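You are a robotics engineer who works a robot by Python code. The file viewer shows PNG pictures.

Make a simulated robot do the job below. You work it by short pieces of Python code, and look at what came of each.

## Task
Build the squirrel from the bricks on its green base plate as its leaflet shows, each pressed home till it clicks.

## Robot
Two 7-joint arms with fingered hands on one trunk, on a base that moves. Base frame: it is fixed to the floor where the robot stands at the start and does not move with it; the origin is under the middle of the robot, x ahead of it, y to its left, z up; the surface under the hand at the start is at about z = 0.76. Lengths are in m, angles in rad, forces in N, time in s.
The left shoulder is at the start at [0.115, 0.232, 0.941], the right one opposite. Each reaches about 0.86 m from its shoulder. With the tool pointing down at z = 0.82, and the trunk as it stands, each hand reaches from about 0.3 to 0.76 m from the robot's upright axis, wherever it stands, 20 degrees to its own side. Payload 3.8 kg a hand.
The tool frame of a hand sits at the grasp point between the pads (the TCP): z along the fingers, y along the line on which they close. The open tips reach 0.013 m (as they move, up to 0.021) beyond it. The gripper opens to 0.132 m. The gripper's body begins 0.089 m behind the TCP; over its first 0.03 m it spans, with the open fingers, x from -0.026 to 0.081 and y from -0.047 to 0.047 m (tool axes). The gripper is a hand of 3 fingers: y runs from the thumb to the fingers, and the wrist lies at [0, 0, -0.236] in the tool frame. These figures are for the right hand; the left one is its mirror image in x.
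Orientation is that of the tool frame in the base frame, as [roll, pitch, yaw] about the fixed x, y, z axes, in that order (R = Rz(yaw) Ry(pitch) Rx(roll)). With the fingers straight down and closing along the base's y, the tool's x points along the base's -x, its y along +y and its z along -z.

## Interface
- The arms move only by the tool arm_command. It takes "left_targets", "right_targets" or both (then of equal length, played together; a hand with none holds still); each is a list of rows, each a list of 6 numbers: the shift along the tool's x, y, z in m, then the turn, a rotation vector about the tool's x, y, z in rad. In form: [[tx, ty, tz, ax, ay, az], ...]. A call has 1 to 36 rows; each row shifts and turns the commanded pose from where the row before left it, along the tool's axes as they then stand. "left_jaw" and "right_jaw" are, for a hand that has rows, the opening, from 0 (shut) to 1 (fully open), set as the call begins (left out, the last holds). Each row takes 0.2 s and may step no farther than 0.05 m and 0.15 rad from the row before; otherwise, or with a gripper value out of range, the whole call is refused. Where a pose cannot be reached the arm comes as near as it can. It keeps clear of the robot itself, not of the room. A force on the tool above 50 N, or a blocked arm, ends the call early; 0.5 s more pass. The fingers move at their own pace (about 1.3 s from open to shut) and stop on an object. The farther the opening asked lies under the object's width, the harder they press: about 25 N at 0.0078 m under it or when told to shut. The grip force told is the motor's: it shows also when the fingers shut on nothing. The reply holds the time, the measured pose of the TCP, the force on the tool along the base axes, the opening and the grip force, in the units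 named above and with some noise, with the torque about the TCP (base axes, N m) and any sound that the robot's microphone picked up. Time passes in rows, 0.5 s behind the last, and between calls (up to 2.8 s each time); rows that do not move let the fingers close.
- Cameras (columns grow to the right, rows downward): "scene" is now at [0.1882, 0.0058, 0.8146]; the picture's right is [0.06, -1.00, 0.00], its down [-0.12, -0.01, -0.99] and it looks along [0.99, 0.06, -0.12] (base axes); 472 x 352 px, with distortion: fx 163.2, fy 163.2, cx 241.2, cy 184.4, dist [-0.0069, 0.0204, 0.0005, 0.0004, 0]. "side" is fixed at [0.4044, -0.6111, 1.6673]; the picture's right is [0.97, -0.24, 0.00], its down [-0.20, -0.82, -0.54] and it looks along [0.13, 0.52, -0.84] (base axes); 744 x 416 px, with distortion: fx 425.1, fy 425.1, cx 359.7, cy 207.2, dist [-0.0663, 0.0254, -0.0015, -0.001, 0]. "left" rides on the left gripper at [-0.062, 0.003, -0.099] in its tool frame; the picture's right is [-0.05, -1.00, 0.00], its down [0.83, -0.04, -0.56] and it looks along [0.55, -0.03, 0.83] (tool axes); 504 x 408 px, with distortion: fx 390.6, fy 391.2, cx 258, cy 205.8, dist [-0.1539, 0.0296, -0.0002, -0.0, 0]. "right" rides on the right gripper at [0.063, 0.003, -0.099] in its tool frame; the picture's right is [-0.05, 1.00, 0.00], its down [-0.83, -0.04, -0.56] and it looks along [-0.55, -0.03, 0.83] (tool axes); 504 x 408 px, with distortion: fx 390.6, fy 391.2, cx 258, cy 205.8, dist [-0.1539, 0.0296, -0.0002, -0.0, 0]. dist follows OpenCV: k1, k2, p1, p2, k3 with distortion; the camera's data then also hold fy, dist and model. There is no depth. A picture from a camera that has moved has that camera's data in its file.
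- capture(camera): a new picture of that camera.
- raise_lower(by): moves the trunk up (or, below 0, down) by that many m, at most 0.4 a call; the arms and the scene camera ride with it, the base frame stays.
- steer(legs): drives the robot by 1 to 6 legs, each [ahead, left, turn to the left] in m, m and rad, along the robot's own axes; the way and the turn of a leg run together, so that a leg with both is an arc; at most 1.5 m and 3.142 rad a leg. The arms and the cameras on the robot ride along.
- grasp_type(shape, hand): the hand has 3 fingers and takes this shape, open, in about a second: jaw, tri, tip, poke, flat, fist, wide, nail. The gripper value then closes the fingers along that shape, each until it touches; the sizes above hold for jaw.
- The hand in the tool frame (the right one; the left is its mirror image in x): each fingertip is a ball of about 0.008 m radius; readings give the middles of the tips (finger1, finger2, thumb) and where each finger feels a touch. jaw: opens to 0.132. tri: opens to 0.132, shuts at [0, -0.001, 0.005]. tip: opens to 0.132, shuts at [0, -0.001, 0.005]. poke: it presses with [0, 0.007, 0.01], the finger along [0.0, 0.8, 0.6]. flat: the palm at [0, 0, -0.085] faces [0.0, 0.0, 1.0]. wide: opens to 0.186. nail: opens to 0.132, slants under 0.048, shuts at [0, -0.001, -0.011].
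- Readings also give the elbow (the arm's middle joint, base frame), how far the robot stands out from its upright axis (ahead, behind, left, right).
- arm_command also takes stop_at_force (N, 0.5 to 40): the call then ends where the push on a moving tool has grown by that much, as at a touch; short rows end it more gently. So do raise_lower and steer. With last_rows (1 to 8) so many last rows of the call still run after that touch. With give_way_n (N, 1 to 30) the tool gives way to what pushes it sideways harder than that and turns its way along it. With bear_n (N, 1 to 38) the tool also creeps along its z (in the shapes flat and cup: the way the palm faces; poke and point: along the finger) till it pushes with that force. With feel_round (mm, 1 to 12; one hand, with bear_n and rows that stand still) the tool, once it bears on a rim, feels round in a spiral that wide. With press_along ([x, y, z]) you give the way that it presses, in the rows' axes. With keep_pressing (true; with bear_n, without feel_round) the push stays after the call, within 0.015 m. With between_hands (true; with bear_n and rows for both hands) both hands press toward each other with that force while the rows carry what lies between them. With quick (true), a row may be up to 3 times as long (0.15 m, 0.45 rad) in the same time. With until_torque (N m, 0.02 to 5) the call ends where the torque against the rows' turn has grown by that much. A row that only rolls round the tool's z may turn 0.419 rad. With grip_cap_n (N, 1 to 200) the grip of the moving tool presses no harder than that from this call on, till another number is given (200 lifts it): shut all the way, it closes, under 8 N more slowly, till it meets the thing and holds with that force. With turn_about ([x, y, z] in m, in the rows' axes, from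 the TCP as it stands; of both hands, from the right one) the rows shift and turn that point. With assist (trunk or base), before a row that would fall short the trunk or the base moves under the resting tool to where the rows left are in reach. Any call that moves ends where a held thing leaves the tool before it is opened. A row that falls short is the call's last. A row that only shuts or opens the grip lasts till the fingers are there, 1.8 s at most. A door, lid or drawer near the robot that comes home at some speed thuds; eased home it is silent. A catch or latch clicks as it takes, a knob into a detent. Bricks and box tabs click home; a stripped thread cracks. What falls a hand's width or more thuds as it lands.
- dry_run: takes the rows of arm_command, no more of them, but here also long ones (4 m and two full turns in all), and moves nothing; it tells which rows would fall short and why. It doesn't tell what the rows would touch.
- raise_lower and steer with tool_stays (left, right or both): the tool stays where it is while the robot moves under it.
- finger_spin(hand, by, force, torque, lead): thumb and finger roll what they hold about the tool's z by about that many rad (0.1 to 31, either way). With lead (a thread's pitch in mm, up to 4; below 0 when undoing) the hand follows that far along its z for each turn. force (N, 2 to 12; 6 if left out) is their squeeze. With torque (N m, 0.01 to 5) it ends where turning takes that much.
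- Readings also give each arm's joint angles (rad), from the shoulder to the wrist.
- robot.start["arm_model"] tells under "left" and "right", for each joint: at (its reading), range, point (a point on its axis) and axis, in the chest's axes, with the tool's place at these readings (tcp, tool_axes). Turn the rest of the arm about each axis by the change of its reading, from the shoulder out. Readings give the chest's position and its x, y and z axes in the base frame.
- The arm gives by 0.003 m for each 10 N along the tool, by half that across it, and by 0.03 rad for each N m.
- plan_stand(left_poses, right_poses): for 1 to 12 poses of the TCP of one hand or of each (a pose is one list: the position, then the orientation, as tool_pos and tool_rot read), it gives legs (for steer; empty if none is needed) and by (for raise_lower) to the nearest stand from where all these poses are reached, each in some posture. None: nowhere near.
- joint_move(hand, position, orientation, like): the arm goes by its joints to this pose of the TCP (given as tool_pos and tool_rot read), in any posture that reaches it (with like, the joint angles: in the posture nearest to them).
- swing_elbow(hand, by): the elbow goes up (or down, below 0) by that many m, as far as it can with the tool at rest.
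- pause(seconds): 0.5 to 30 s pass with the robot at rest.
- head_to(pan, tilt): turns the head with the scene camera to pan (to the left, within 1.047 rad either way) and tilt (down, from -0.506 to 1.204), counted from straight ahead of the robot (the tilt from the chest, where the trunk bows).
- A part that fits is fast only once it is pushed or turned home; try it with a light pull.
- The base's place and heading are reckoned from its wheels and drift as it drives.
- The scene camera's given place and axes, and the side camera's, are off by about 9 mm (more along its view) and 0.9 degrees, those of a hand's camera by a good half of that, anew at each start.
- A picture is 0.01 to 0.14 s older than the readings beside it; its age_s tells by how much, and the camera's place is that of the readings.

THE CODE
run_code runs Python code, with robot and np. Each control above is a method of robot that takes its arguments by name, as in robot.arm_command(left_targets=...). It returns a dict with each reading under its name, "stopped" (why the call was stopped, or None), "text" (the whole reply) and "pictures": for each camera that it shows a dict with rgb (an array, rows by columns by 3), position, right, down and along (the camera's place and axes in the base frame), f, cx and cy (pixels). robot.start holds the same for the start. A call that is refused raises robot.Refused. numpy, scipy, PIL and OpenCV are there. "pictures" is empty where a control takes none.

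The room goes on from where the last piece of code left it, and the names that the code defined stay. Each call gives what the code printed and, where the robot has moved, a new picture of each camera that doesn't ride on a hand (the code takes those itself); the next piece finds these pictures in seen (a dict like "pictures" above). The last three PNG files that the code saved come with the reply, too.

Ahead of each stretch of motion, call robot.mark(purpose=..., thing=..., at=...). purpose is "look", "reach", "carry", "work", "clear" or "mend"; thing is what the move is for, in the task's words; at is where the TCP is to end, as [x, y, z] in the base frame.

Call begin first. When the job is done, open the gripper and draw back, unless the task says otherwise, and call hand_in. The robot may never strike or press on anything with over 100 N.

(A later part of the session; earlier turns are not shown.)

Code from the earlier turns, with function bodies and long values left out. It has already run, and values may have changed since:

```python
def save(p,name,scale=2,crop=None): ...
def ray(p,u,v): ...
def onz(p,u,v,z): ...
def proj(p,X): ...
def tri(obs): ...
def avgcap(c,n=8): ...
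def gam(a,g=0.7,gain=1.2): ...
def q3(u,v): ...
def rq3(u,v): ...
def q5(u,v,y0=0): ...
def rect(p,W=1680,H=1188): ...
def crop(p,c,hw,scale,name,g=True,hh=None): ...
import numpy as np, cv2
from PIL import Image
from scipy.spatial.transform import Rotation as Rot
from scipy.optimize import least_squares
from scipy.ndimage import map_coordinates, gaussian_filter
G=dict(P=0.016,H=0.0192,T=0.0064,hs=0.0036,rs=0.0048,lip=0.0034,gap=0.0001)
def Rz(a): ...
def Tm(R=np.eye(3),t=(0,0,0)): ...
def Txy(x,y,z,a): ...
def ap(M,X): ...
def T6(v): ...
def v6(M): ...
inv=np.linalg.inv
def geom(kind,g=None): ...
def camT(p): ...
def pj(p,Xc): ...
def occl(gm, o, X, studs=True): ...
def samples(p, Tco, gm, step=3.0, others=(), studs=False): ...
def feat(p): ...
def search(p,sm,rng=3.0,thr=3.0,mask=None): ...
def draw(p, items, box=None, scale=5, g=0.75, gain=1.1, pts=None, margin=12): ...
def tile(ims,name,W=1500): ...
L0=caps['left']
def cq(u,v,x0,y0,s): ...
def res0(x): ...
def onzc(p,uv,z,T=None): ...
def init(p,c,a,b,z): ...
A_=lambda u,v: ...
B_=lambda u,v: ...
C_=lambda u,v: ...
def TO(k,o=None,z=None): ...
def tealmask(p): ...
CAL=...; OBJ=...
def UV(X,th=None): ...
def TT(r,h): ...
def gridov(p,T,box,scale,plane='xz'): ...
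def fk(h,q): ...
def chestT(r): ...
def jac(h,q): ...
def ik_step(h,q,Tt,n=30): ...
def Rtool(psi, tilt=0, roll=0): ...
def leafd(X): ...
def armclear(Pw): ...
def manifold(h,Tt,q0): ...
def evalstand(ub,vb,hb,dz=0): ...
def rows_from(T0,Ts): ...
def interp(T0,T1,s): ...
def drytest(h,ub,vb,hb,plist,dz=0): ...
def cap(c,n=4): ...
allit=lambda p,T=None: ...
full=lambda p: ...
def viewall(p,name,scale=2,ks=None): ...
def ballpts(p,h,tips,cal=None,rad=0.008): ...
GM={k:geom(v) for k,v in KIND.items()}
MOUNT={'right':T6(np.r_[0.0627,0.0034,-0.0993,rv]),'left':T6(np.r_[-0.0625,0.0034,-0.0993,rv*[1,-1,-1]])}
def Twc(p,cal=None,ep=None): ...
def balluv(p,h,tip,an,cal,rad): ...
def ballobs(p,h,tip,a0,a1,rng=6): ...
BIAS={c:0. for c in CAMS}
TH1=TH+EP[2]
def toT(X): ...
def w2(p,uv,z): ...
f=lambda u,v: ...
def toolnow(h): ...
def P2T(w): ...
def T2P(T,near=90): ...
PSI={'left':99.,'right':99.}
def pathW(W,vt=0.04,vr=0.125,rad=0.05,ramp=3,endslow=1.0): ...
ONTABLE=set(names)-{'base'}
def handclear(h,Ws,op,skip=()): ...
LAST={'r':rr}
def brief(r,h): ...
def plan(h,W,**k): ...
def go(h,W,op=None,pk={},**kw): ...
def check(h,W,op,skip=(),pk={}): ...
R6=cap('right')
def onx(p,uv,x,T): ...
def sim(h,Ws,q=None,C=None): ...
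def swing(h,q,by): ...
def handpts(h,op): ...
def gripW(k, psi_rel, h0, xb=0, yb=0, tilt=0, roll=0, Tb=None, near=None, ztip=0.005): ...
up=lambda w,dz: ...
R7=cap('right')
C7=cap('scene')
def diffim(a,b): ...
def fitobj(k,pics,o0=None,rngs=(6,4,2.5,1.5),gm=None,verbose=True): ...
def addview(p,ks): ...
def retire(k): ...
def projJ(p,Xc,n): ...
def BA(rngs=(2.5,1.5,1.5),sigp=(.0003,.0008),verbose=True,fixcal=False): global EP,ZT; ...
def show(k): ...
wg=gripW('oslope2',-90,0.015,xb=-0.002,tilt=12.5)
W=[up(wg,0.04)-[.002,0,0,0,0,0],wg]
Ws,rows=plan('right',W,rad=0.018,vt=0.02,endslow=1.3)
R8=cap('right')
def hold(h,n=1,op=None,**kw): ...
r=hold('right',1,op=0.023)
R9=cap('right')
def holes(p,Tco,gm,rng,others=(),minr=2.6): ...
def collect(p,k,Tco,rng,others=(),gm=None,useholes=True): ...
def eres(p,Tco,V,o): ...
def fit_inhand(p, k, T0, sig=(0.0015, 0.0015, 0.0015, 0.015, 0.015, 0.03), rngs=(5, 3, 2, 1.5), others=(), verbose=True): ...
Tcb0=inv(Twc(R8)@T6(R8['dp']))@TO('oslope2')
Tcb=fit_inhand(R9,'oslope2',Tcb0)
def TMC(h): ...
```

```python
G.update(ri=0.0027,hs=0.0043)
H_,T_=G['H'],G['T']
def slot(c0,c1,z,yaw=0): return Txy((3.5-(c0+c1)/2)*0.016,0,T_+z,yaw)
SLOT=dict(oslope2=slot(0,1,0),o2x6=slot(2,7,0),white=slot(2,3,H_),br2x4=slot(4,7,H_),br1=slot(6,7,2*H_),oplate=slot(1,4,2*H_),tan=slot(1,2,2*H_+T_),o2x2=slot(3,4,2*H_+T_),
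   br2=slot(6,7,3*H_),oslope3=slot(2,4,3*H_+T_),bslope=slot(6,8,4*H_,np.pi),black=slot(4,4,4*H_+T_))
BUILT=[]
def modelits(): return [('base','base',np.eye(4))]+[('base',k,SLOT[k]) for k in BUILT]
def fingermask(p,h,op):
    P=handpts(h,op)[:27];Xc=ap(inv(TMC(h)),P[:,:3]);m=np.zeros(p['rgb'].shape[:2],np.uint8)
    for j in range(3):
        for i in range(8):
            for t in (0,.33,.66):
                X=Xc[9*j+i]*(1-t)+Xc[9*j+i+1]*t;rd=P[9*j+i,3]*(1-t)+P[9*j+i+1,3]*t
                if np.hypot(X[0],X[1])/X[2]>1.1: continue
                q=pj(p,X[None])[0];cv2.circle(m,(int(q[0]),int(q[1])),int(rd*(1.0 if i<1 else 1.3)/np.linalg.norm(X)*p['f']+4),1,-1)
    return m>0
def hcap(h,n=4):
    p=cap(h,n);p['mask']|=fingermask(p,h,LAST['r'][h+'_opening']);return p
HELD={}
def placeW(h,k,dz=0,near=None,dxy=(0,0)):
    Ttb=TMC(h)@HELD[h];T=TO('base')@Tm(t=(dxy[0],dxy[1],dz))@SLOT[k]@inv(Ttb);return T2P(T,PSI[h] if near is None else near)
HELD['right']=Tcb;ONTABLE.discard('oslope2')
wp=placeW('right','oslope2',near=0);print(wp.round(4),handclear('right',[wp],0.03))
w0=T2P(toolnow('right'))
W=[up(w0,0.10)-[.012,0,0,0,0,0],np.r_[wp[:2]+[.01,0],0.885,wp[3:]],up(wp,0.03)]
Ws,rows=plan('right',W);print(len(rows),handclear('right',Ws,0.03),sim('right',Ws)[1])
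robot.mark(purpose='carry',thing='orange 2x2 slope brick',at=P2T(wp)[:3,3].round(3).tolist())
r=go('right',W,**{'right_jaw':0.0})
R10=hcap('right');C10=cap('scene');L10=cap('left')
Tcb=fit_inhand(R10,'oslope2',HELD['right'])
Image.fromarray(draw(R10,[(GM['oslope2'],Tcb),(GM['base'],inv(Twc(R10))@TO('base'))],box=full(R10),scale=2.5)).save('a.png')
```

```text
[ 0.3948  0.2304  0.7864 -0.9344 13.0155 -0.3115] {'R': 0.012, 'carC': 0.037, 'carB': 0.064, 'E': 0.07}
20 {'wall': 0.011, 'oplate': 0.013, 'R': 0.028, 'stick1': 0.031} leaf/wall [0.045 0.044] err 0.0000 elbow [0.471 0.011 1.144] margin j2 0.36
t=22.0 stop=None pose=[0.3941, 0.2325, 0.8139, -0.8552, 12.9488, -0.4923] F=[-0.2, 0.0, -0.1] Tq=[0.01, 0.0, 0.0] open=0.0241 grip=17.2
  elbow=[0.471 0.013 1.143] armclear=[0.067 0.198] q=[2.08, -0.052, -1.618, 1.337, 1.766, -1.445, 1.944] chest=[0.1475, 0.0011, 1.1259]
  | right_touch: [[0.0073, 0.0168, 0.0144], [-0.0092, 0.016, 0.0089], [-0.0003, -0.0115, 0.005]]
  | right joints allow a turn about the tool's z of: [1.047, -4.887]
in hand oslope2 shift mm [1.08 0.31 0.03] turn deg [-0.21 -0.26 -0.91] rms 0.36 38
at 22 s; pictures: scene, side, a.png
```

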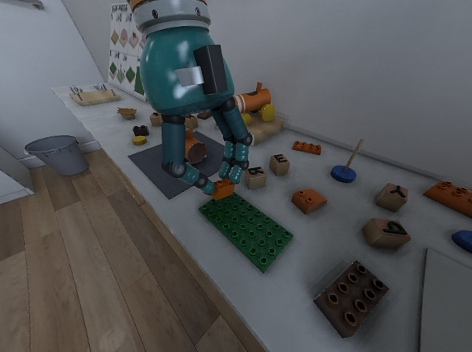

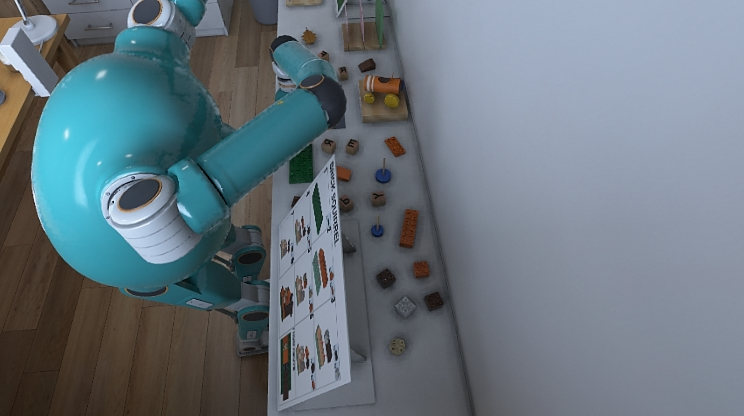

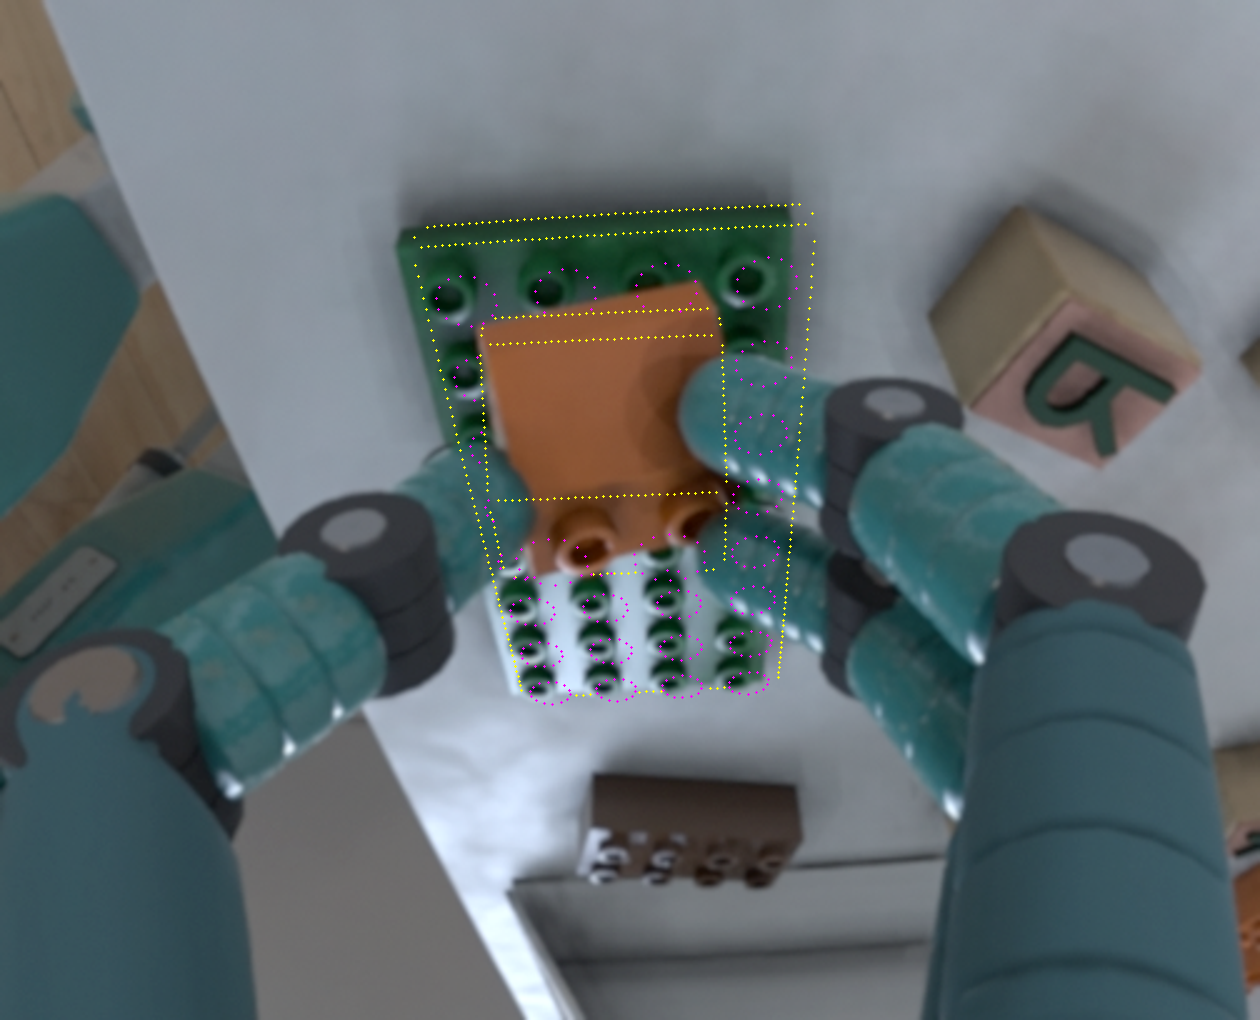

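```python
a=draw(R10,[],box=(170,95,320,250),scale=7,g=1,gain=1.3);Image.fromarray(a).save('a.png')
crop(C10,(224,182),30,14,'b.png');print(r['right_fingertips'])
save(gam(L10['rgb']),'c.png',2)
```

```text
[[0.0122, 0.0182, 0.0045], [-0.0123, 0.0199, 0.0045], [-0.0001, -0.0183, 0.0033]]
at 22 s; pictures: a.png, b.png, c.png
```

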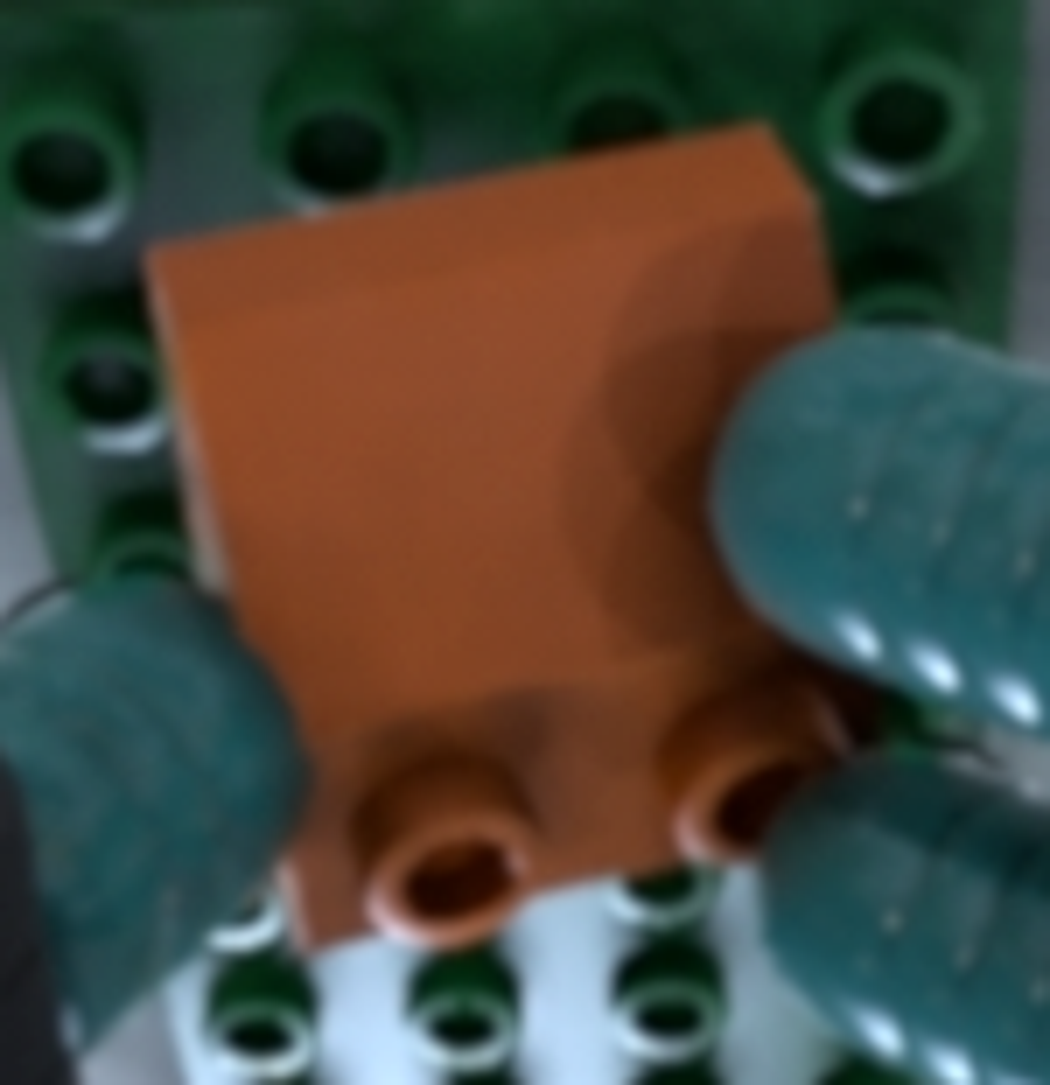

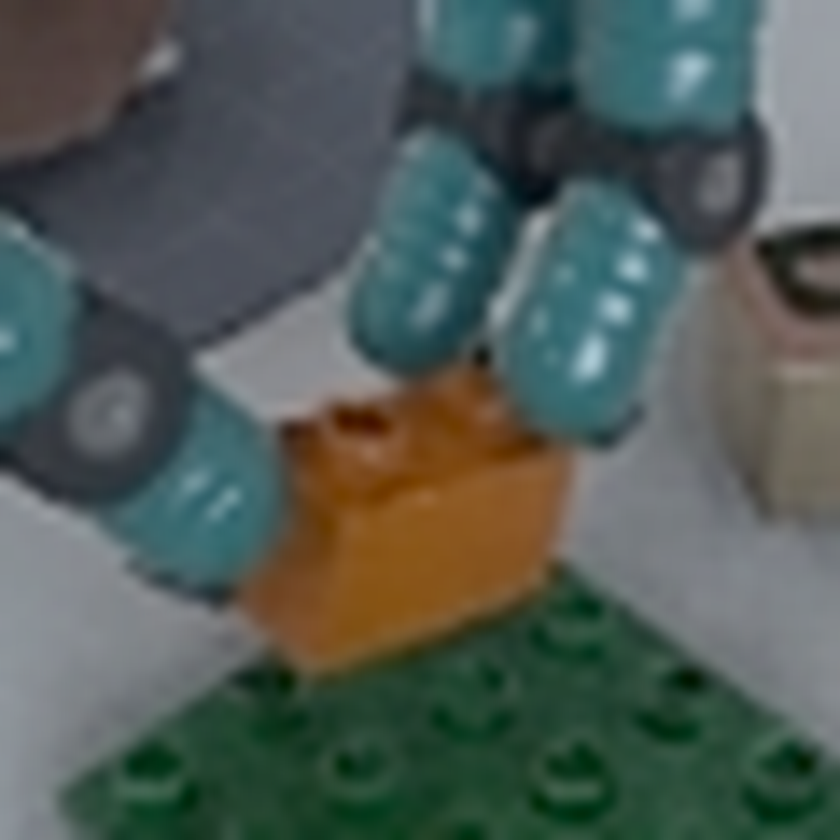

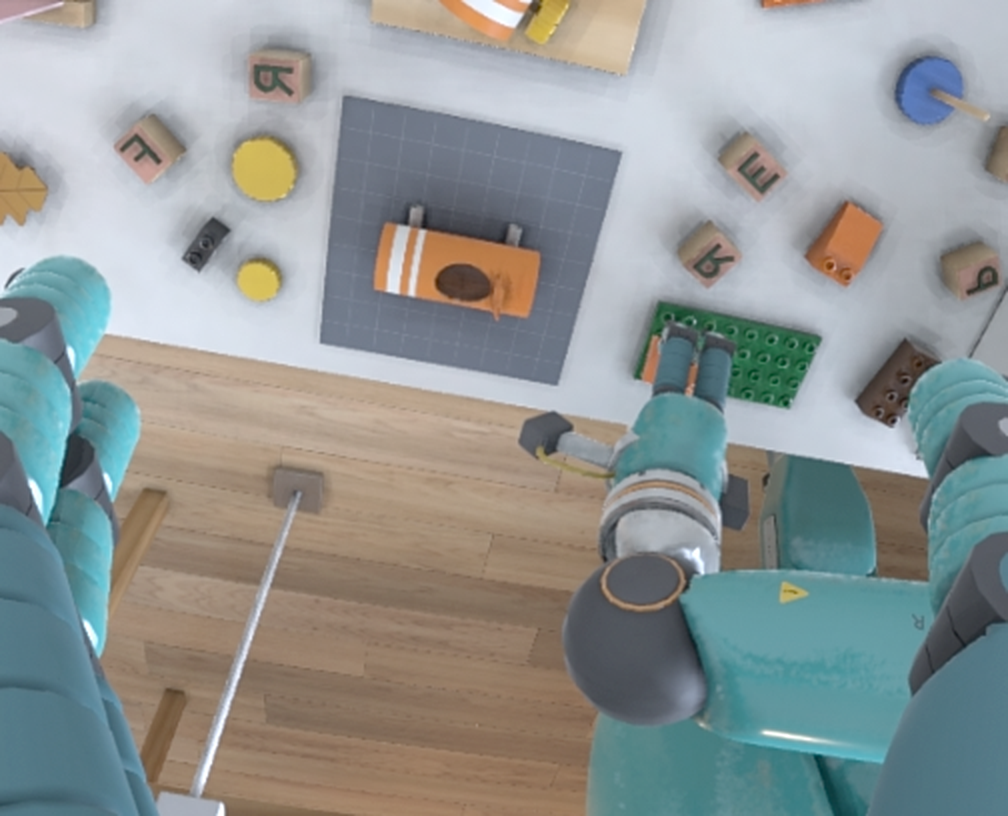

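```python
z7=lambda u,v:cq(u,v,170,95,7);a_=0.0159
P3=np.array([[a_,a_,0],[a_,-a_,0],[a_,-a_,G['lip']],[a_,a_,G['lip']],[-.008,.008,H_+G['hs']],[-a_,a_,H_],[0,a_,H_]]);U=np.array([z7(146,252),z7(768,123),z7(818,200),z7(195,328),z7(460,878),z7(312,952),z7(290,738)])
if pj(R10,ap(HELD['right'],P3[:1]))[0,0]>250: P3[:,1]*=-1
s=least_squares(lambda x:(pj(R10,ap(HELD['right']@T6(x),P3))-U).ravel(),np.zeros(6),x_scale=[.001]*3+[.02]*3);print(s.x.round(4),np.degrees(s.x[3:]).round(1),s.fun.round(1))
Tcb=fit_inhand(R10,'oslope2',HELD['right']@T6(s.x),sig=(.003,.003,.003,.1,.1,.1),rngs=(3,2,1.5))
R10['occ']=[(GM['oslope2'],Tcb)]
def fitbase(pics,rngs=(10,6,4,2.5,1.5),o0=None,verbose=True):
    o=np.array(OBJ['base'] if o0 is None else o0,float)
    for rng in rngs:
        ob=[]
        for p in pics:
            Tc=inv(Twc(p));al=[(GM[b],Tc@TO('base',o)@T) for a,b,T in modelits()]
            for j,(a,b,T) in enumerate(modelits()):
                q=collect(p,b,al[j][1],rng,others=al[:j]+al[j+1:]+p.get('occ',[]))
                if len(q['w'])>3:
                    cc=pj(p,ap(al[j][1],GM[b]['V'].mean(0)[None]))[0];q['b']=np.sign(((q['u']-cc)*q['n']).sum(1))*(q['nv']==1)*q['w']*BIAS[p['cam']];ob.append((p,Tc,T,q))
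        oo=o.copy();s=least_squares(lambda x:np.concatenate([eres(p,Tc@TO('base',x)@T,None,q)+q['b'] for p,Tc,T,q in ob]+[(x-oo)/[.02,.02,.3]]),o,loss='soft_l1',f_scale=0.7,x_scale=[.001,.001,.02]);o=s.x
    if verbose: print('base from',[p['cam'] for p in pics],toT([o[0],o[1],0])[:2].round(4),np.degrees(o[2]-TH1).round(2),'rms',np.sqrt(np.mean(s.fun**2)).round(2),len(s.fun))
    return o
ob_=fitbase([R10]);fitbase([L10],rngs=(2,1.5));fitbase([C10],rngs=(2,1.5));show('base')
Tb_w=Twc(R10)@Tcb;print('brick in base frame',v6(inv(TO('base',ob_))@Tb_w).round(4))
tile([draw(R10,[(GM['oslope2'],Tcb),(GM['base'],inv(Twc(R10))@TO('base',ob_))],scale=4.5),draw(C10,[(GM['oslope2'],inv(Twc(C10))@Tb_w)],scale=12)],'a.png')
HELD['right']=Tcb;print(placeW('right','oslope2',near=0).round(4))
```

```text
[-1.000e-04  2.300e-03 -4.800e-03  3.174e-01 -5.840e-02 -5.990e-02] [18.2 -3.3 -3.4] [ 1.9 -0.3  0.   0.6 -0.8 -0.7 -1.  -0.4  1.5 -0.1 -0.7 -0.5 -0.9  1.4]
in hand oslope2 shift mm [2.31 1.05 2.18] turn deg [-1.    1.32  0.74] rms 0.27 113
base from ['right'] [0.3901 0.1835] 89.35 rms 0.35 180
base from ['left'] [0.3935 0.1826] 89.73 rms 0.32 90
base from ['scene'] [0.3933 0.183 ] 89.61 rms 0.27 115
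base [0.3933 0.1831] 89.61
brick in base frame [ 0.051   0.0006  0.0293  0.2965 -0.0362 -0.037 ]
[  0.3905   0.2294   0.789   -2.6885  14.7298 -18.0788]
at 22 s; pictures: a.png
```

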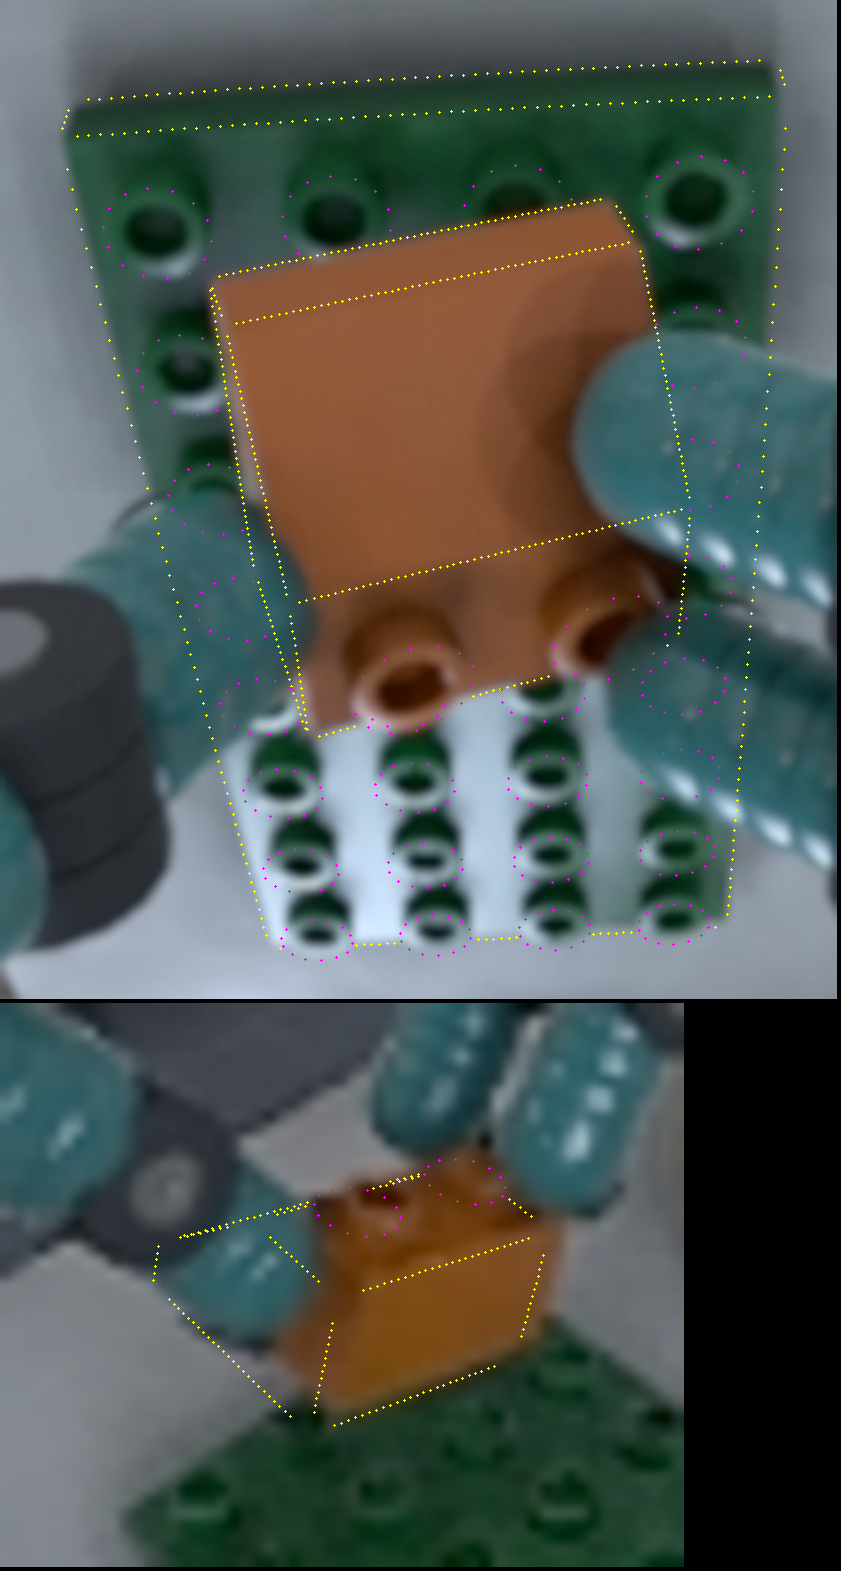

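```python
addview(R10,['base','br2x4']);addview(L10,['oslope3','black'])
BA((10,6,4,2.5,1.5))
ob_=fitbase([R10],rngs=(4,2.5,1.5));show('base')
def placeW(h,k,dz=0,near=None,dxy=(0,0),base=None,flip=0):
    Ttb=TMC(h)@HELD[h];T=TO('base',base)@Tm(t=(dxy[0],dxy[1],dz))@SLOT[k]@Tm(Rz(flip))@inv(Ttb);return T2P(T,PSI[h] if near is None else near)
wp=placeW('right','oslope2',near=0,base=ob_);print(wp.round(4),handclear('right',[wp],0.025))
print('tips in brick frame',ap(inv(TMC('right')@HELD['right']),r['right_fingertips']).round(4))
W=[up(wp,0.016),up(wp,0.007)];Ws,rows=plan('right',W,vr=0.08);print(len(rows),sim('right',Ws)[1],robot.dry_run(right_targets=rows)['text'].split('\n')[0])
```

```text
rms 0.271 ZT 0.75974 EP [ 0.0001  0.0002 -0.0012] {'side': -0.03, 'scene': -0.18, 'left': -0.11, 'right': -0.17}
{'side': [-0.6, -1.1, 2.8, -2.6, -5.6, -0.8], 'scene': [4.3, 0.4, -3.1, 4.8, 2.1, -18.7], 'left': [-0.4, -0.8, -3.9, 5.4, -5.6, -2.6], 'right': [4.0, -1.8, -13.7, 5.0, 8.9, -4.0]}
sd [0.79 0.74 0.94 1.6  1.85 1.61 0.37 0.43 0.51 0.95 1.03 1.37 0.58]
dp [('l', [-0.0, 0.1, 0.0, -0.3, -0.1, 0.0]), ('r', [0.3, 0.0, 0.0, -0.0, 0.3, 0.2]), ('r', [0.3, 0.2, -0.1, -0.3, 0.5, -0.1]), ('l', [0.0, 0.0, 0.0, -0.2, 0.1, 0.0])]
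base from ['right'] [0.3915 0.1839] 89.4 rms 0.34 197
base [0.3921 0.1836] 89.68
[  0.3872   0.2295   0.788   -3.0163  14.6355 -18.2293] {'R': 0.029, 'carC': 0.045, 'carB': 0.072, 'oslope3': 0.087}
tips in brick frame [[ 0.0089 -0.0144  0.0201]
 [-0.0147 -0.015   0.0268]
 [-0.0041  0.0212  0.0133]]
8 leaf/wall [0.067 0.198] err 0.0000 elbow [0.431 0.05  1.149] margin j2 0.21 every row is in reach
at 22 s; pictures: scene, side
```

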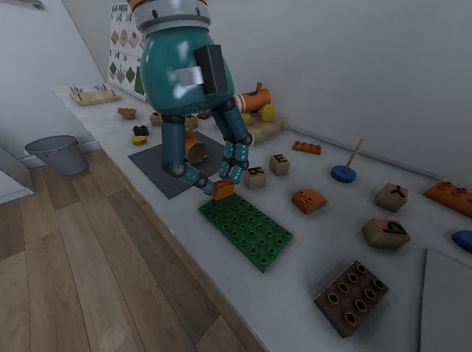

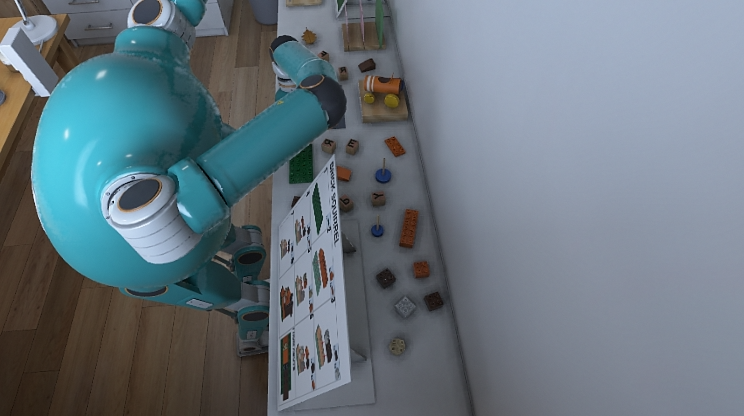

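```python
robot.mark(purpose='carry',thing='orange 2x2 slope brick',at=P2T(wp)[:3,3].round(3).tolist())
r=go('right',[up(wp,0.018),up(wp,0.008)],pk=dict(vr=0.08))
def look_place(h,k,sig=(.0015,.0015,.0015,.02,.02,.03),rngs=(5,3,2,1.5),brng=(5,3,2,1.5),name='a.png',scale=4,flip=0):
    p=hcap(h);T=fit_inhand(p,k,HELD[h],sig=sig,rngs=rngs);HELD[h]=T;p['occ']=[(GM[k],T)]
    o=fitbase([p],rngs=brng);D=inv(TO('base',o)@SLOT[k]@Tm(Rz(flip)))@Twc(p)@T;e=v6(Tm(Rz(np.arctan2(SLOT[k][1,0],SLOT[k][0,0])+flip))@D@inv(Tm(Rz(np.arctan2(SLOT[k][1,0],SLOT[k][0,0])+flip))))
    print('OFF SEAT mm',(e[:3]*1000).round(2),'deg',np.degrees(e[3:]).round(2))
    Tc=inv(Twc(p));Image.fromarray(draw(p,[(GM[k],T)]+[(GM[b],Tc@TO('base',o)@M) for a,b,M in modelits()],box=(110,40,400,330),scale=scale)).save(name)
    return p,o,e
R11,ob_,e=look_place('right','oslope2',sig=(.002,.002,.002,.05,.05,.05))
C11=cap('scene');Tb_w=Twc(R11)@HELD['right']
tile([draw(C11,[(GM['oslope2'],inv(Twc(C11))@Tb_w),(GM['base'],inv(Twc(C11))@TO('base',ob_))],scale=10)],'b.png')
```

```text
t=23.9 stop=None pose=[0.3875, 0.2275, 0.7997, -3.0324, 14.4958, -18.0821] F=[0.4, 0.1, 0.1] Tq=[-0.01, 0.01, -0.02] open=0.024 grip=17.7
  elbow=[0.433 0.048 1.155] armclear=[0.1   0.235] q=[2.197, -0.187, -1.73, 1.398, 1.648, -1.457, 2.176] chest=[0.1476, -0.0003, 1.1258]
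  | right_touch: [[0.0084, 0.0171, 0.0136], [-0.008, 0.0169, 0.009], [0.0007, -0.012, 0.0054]]
  | right joints allow a turn about the tool's z of: [0.873, -5.061]
in hand oslope2 shift mm [ 0.12  0.15 -0.11] turn deg [-2.69  1.05  1.86] rms 0.2 130
base from ['right'] [0.3944 0.1823] 89.54 rms 0.32 208
OFF SEAT mm [-2.02 -0.72 11.5 ] deg [-2.54  1.05  1.65]
at 24 s; pictures: scene, side, a.png, b.png
```

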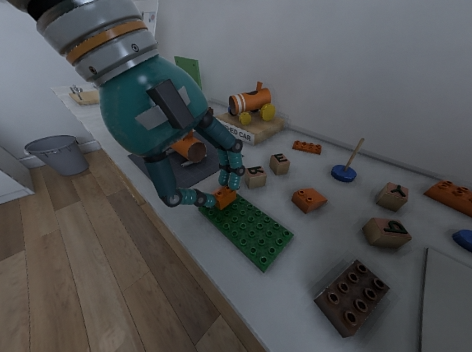

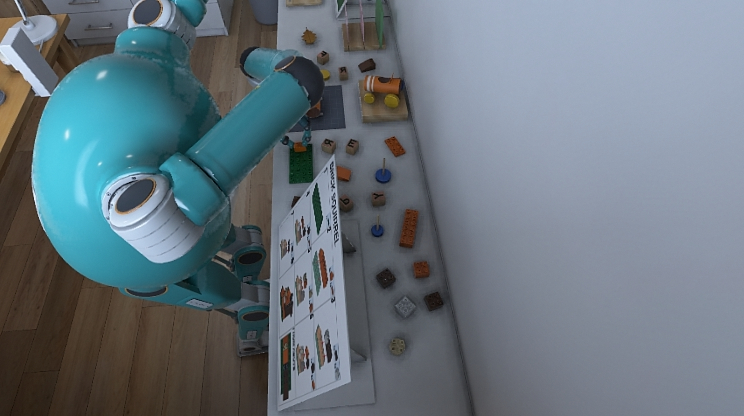

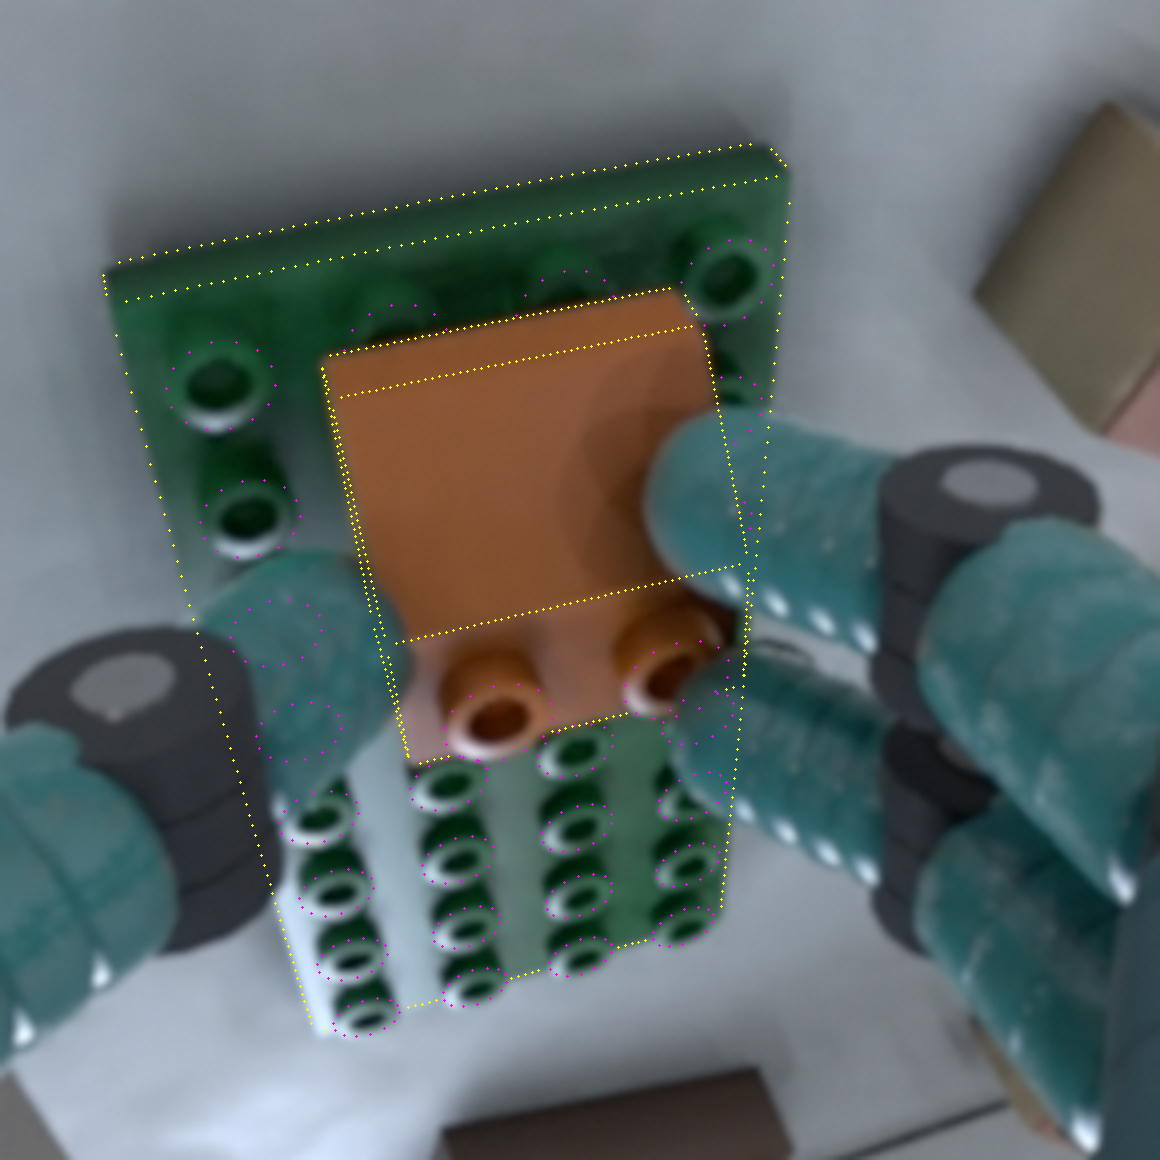

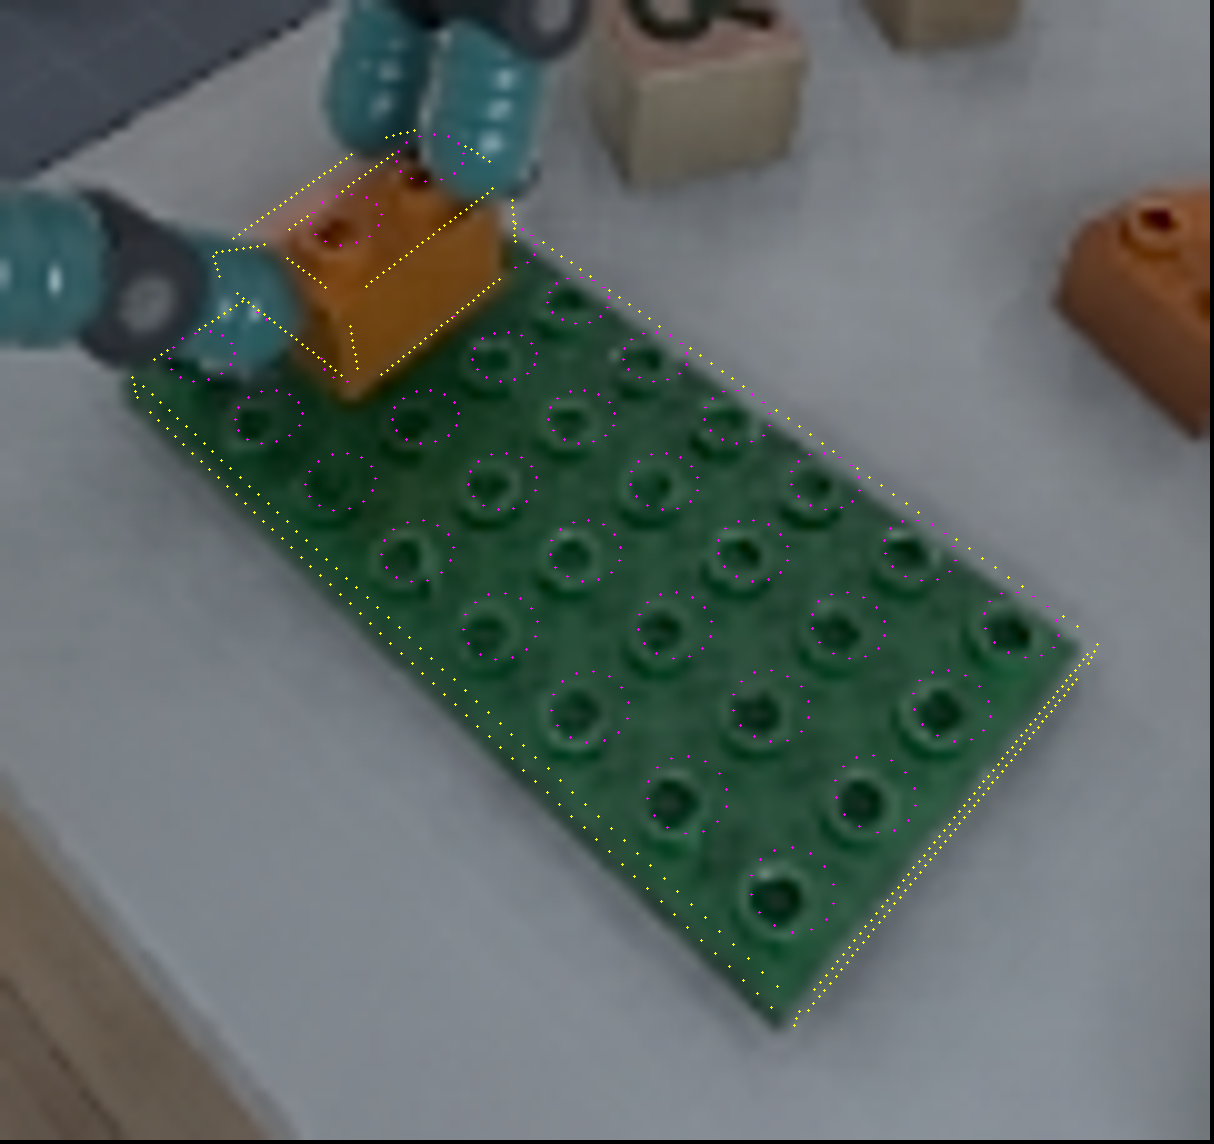

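```python
def fitcam(p,Tcb0,sig=(.003,.003,.003,.004,.004,.006),rngs=(4,2.5,1.5),verbose=True,its=None):
    # refine camera<-plate in 6 dof; the turn is about the plate point under the tool
    its=its or modelits();x=np.zeros(6);M=lambda x:T6(x)@Tcb0
    for rng in rngs:
        al=[(GM[b],M(x)@T) for a,b,T in its];ob=[]
        for j,(a,b,T) in enumerate(its):
            q=collect(p,b,al[j][1],rng,others=al[:j]+al[j+1:]+p.get('occ',[]))
            if len(q['w'])>3:
                cc=pj(p,ap(al[j][1],GM[b]['V'].mean(0)[None]))[0];q['b']=np.sign(((q['u']-cc)*q['n']).sum(1))*(q['nv']==1)*q['w']*BIAS[p['cam']];ob.append((T,q))
        s=least_squares(lambda x:np.concatenate([(eres(p,M(x)@T,None,q)+q['b'])/1.2 for T,q in ob]+[x/sig]),x,loss='soft_l1',f_scale=0.7,x_scale=[.001]*3+[.01]*3);x=s.x
    if verbose: print('cam fit',(x*1000).round(1),'rms',np.sqrt(np.mean(s.fun[:-6]**2)).round(2),len(s.fun),'sd',(np.sqrt(np.diag(inv(s.jac.T@s.jac)))*1000).round(2))
    return M(x)
Tp={}
for n,p in (('10',R10),('11',R11)):
    Tp[n]=TO('base')@inv(fitcam(p,inv(Twc(p))@TO('base'),rngs=(8,5,3,2,1.5)))@inv(TMC('right'));print(n,'seen',T2P(Tp[n],0).round(4),'reported',T2P(camT(p)@inv(MOUNT['right']),0).round(4))
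Dc=inv(camT(R10)@inv(MOUNT['right']))@P2T(up(wp,0.008));Dm=inv(camT(R10)@inv(MOUNT['right']))@camT(R11)@inv(MOUNT['right']);Ds=inv(Tp['10'])@Tp['11']
print('cmd',v6(Dc).round(4),'\nrep',v6(Dm).round(4),'\nseen',v6(Ds).round(4))
```

```text
cam fit [-0.3 -0.6  0.9 -0.9 -2.1  2.1] rms 0.23 205 sd [0.79 0.57 0.42 3.03 4.29 3.72]
10 seen [ 0.394   0.2322  0.8127 -0.6772 12.9655 -0.5318] reported [ 0.3934  0.232   0.8117 -0.8452 13.0104 -0.5343]
cam fit [ 2.2 -0.1  1.  -3.  -0.4  3.3] rms 0.32 240 sd [0.57 0.48 0.32 2.77 3.21 3.2 ]
11 seen [  0.388    0.227    0.7993  -2.8216  14.5199 -17.9423] reported [  0.3902   0.226    0.7996  -3.0466  14.6355 -18.0756]
cmd [ 0.001  -0.0063  0.0159 -0.2997 -0.0341  0.0318] 
rep [-0.0031 -0.0033  0.0132 -0.2969 -0.0341  0.0324] 
seen [-0.0022 -0.006   0.0143 -0.2949 -0.0327  0.0316]
at 24 s; pictures: none, as the robot has not moved
```

```python
def look_place(h,k,sig=(.001,.001,.001,.015,.015,.02),rngs=(4,2.5,1.5),brng=(8,5,3,2,1.5),name='a.png',scale=4,flip=0,p=None,box=(110,40,400,330)):
    p=p or hcap(h);T=fit_inhand(p,k,HELD[h],sig=sig,rngs=rngs);HELD[h]=T;p['occ']=[(GM[k],T)]
    Tcb=fitcam(p,inv(Twc(p))@TO('base'),rngs=brng);p['Tcb']=Tcb;Sl=SLOT[k]@Tm(Rz(flip));B=inv(Tcb)@T
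    e=np.r_[B[:3,3]-Sl[:3,3],Rot.from_matrix(B[:3,:3]@Sl[:3,:3].T).as_rotvec()]
    print('OFF SEAT mm',(e[:3]*1000).round(2),'deg',np.degrees(e[3:]).round(2))
    if name: Image.fromarray(draw(p,[(GM[k],T)]+[(GM[b],Tcb@M) for a,b,M in modelits()],box=box,scale=scale)).save(name)
    p['B']=B;p['Sl']=Sl;p['e']=e;return p
def seatrows(h,p,dzs,gain_tilt=1.0,dxy=(0,0)):
    # rows that bring the held brick to the heights dzs over its seat
    A=inv(p['Tcb'])@inv(TMC(h));Ttb=inv(A)@p['B'];e=p['e'];Sl=p['Sl']
    R=Rot.from_rotvec([e[3]*(1-gain_tilt),e[4]*(1-gain_tilt),0]).as_matrix()@Sl[:3,:3]
    Ts=[];B0=p['B']
    for dz,fr in dzs:
        Bt=interp(B0,Tm(R,Sl[:3,3]+[dxy[0],dxy[1],0]),fr);Bt[2,3]=Sl[2,3]+dz;Ts.append(Bt@inv(Ttb))
    return rows_from(A,Ts),A[:3,:3].T@np.array([0,0,-1.]),Ts[-1]
def run(h,rows,op=None,**kw):
    if op is not None: kw[h+'_jaw']=float(np.clip(op/0.132,0,1))
    r=robot.arm_command(**{h+'_targets':[[float(x) for x in q] for q in rows]},**kw);PSI[h]=T2P(TT(r,h),PSI[h])[3];brief(r,h);return r
p=look_place('right','oslope2',p=R11,sig=(.001,.001,.001,.02,.02,.02),name=None)
rows,dn,_=seatrows('right',p,[(0.010,.5),(0.008,.9),(0.0065,1)],gain_tilt=0.7);print(np.round(rows,4))
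r=run('right',rows)
R12=look_place('right','oslope2')
```

```text
in hand oslope2 shift mm [0.01 0.01 0.  ] turn deg [-0.14  0.07  0.11] rms 0.2 131
cam fit [ 2.2 -0.1  1.  -3.  -0.4  3.3] rms 0.32 240 sd [0.57 0.48 0.32 2.77 3.21 3.2 ]
OFF SEAT mm [-2.24 -0.85 11.2 ] deg [-2.56  1.    1.8 ]
[[ 0.0013 -0.0004  0.0007  0.0193  0.0018  0.0124]
 [ 0.0013 -0.0006  0.0016  0.0154  0.0014  0.0099]
 [ 0.0006 -0.0004  0.0013  0.0039  0.0004  0.0025]]
t=24.7 stop=None pose=[0.3878, 0.2301, 0.7954, -4.4648, 13.9802, -16.1914] F=[0.7, -0.1, 0.3] Tq=[0.02, 0.03, 0.02] open=0.024 grip=17.7
  elbow=[0.434 0.043 1.147] armclear=[0.094 0.231] q=[2.175, -0.178, -1.724, 1.377, 1.656, -1.447, 2.173] chest=[0.1475, -0.0003, 1.1258]
  | right_touch: [[0.0081, 0.0169, 0.0142], [-0.009, 0.0163, 0.0093], [-0.0002, -0.0133, 0.0052]]
  | right joints allow a turn about the tool's z of: [0.873, -5.061]
in hand oslope2 shift mm [-0.22 -0.04 -0.31] turn deg [-0.21 -0.02  0.04] rms 0.26 129
cam fit [ 0.4  0.4  0.5 -2.1 -1.4  2.3] rms 0.32 247 sd [0.62 0.49 0.37 2.8  3.56 3.33]
OFF SEAT mm [ 0.64 -0.77  5.86] deg [-1.12  0.34  0.01]
at 25 s; pictures: scene, side, a.png
```

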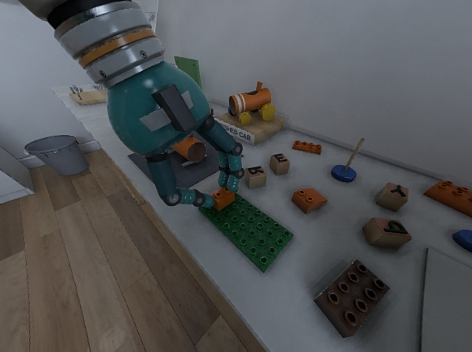

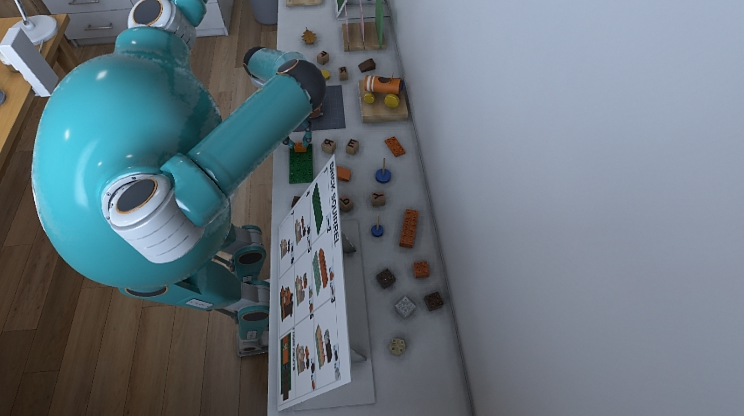

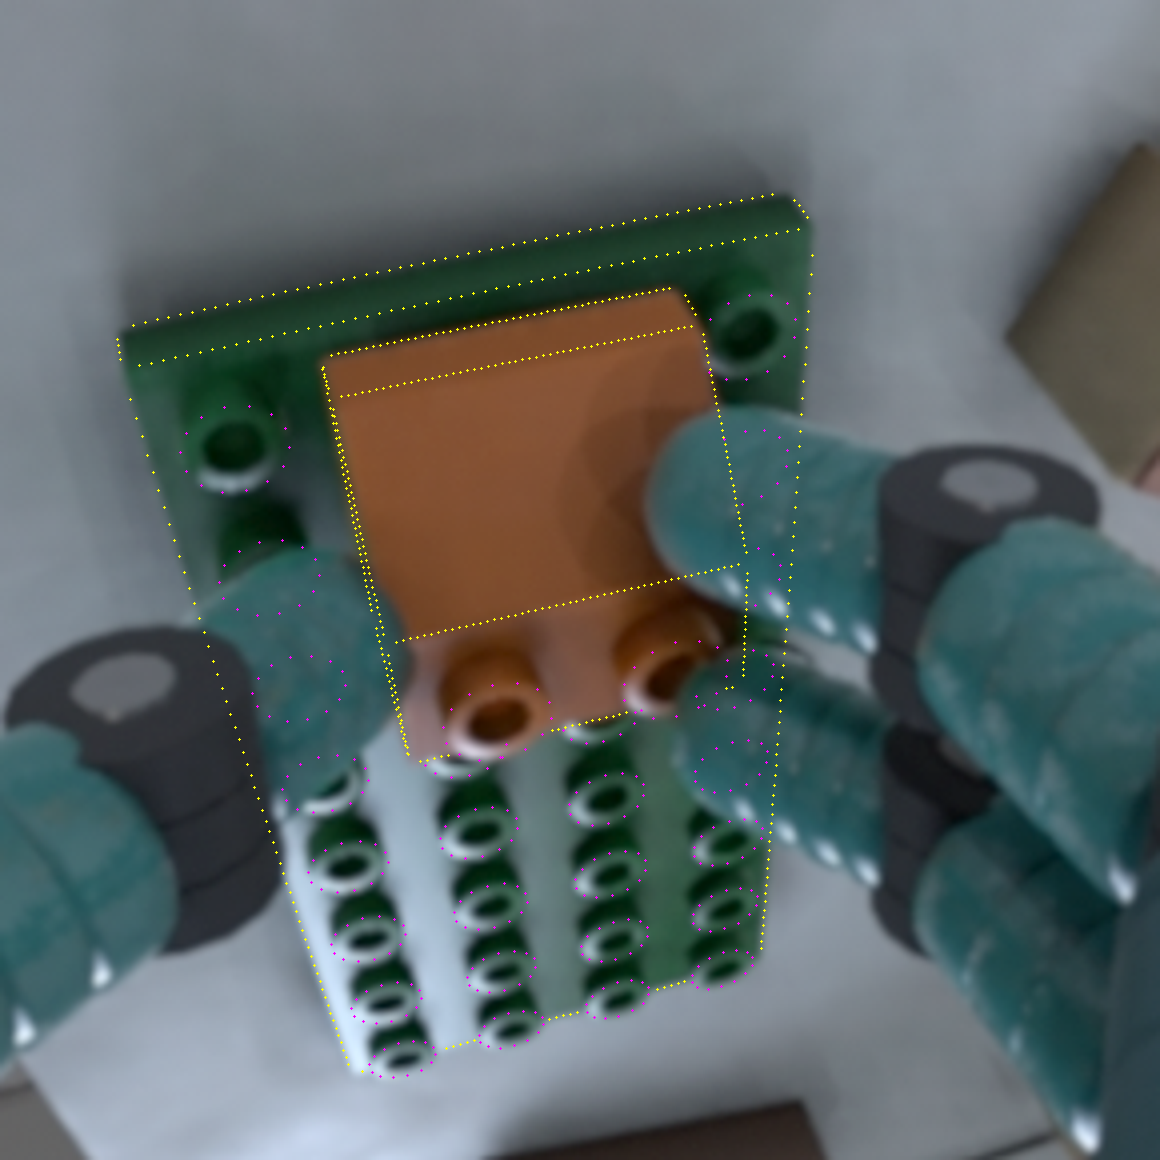

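```python
robot.mark(purpose='work',thing='orange 2x2 slope brick',at=P2T(wp)[:3,3].round(3).tolist())
rows,dn,_=seatrows('right',R12,[(0.0052,1),(0.004,1),(0.003,1),(0.002,1),(0.001,1),(0.0,1)],gain_tilt=0.5)
r=run('right',rows,stop_at_force=3)
R13=look_place('right','oslope2',sig=(.002,.002,.002,.05,.05,.05))
```

```text
t=26.0 stop=stopped in row 4 (right hand): the force on the tool changed by as much as was asked; the commanded pose now lies on the row's line, as far along as the tool got pose=[0.3885, 0.2298, 0.7949, -4.2929, 13.6937, -15.7903] F=[0.0, -0.7, 0.3] Tq=[-0.02, 0.0, 0.01] open=0.0235 grip=20.7
  elbow=[0.436 0.046 1.148] armclear=[0.093 0.23 ] q=[2.173, -0.173, -1.723, 1.388, 1.653, -1.44, 2.178] chest=[0.1474, -0.0002, 1.1258]
  | right_touch: [[0.0075, 0.0171, 0.0134], [-0.0101, 0.0173, 0.0094], [-0.0002, -0.0124, 0.0049]]
  | right joints allow a turn about the tool's z of: [0.873, -5.061]
  | stopped in row 4 (right hand): the force on the tool changed by as much as was asked; the commanded pose now lies on the row's line, as far along as the tool got
in hand oslope2 shift mm [ 0.06  0.06 -0.01] turn deg [ 0.2   0.29 -0.16] rms 0.23 128
cam fit [-0.1  0.2  0.2 -1.6 -3.3  3.5] rms 0.29 228 sd [0.83 0.46 0.37 2.58 4.88 3.75]
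OFF SEAT mm [0.23 0.27 5.2 ] deg [-0.56  0.18 -0.04]
at 26 s; pictures: scene, side, a.png
```

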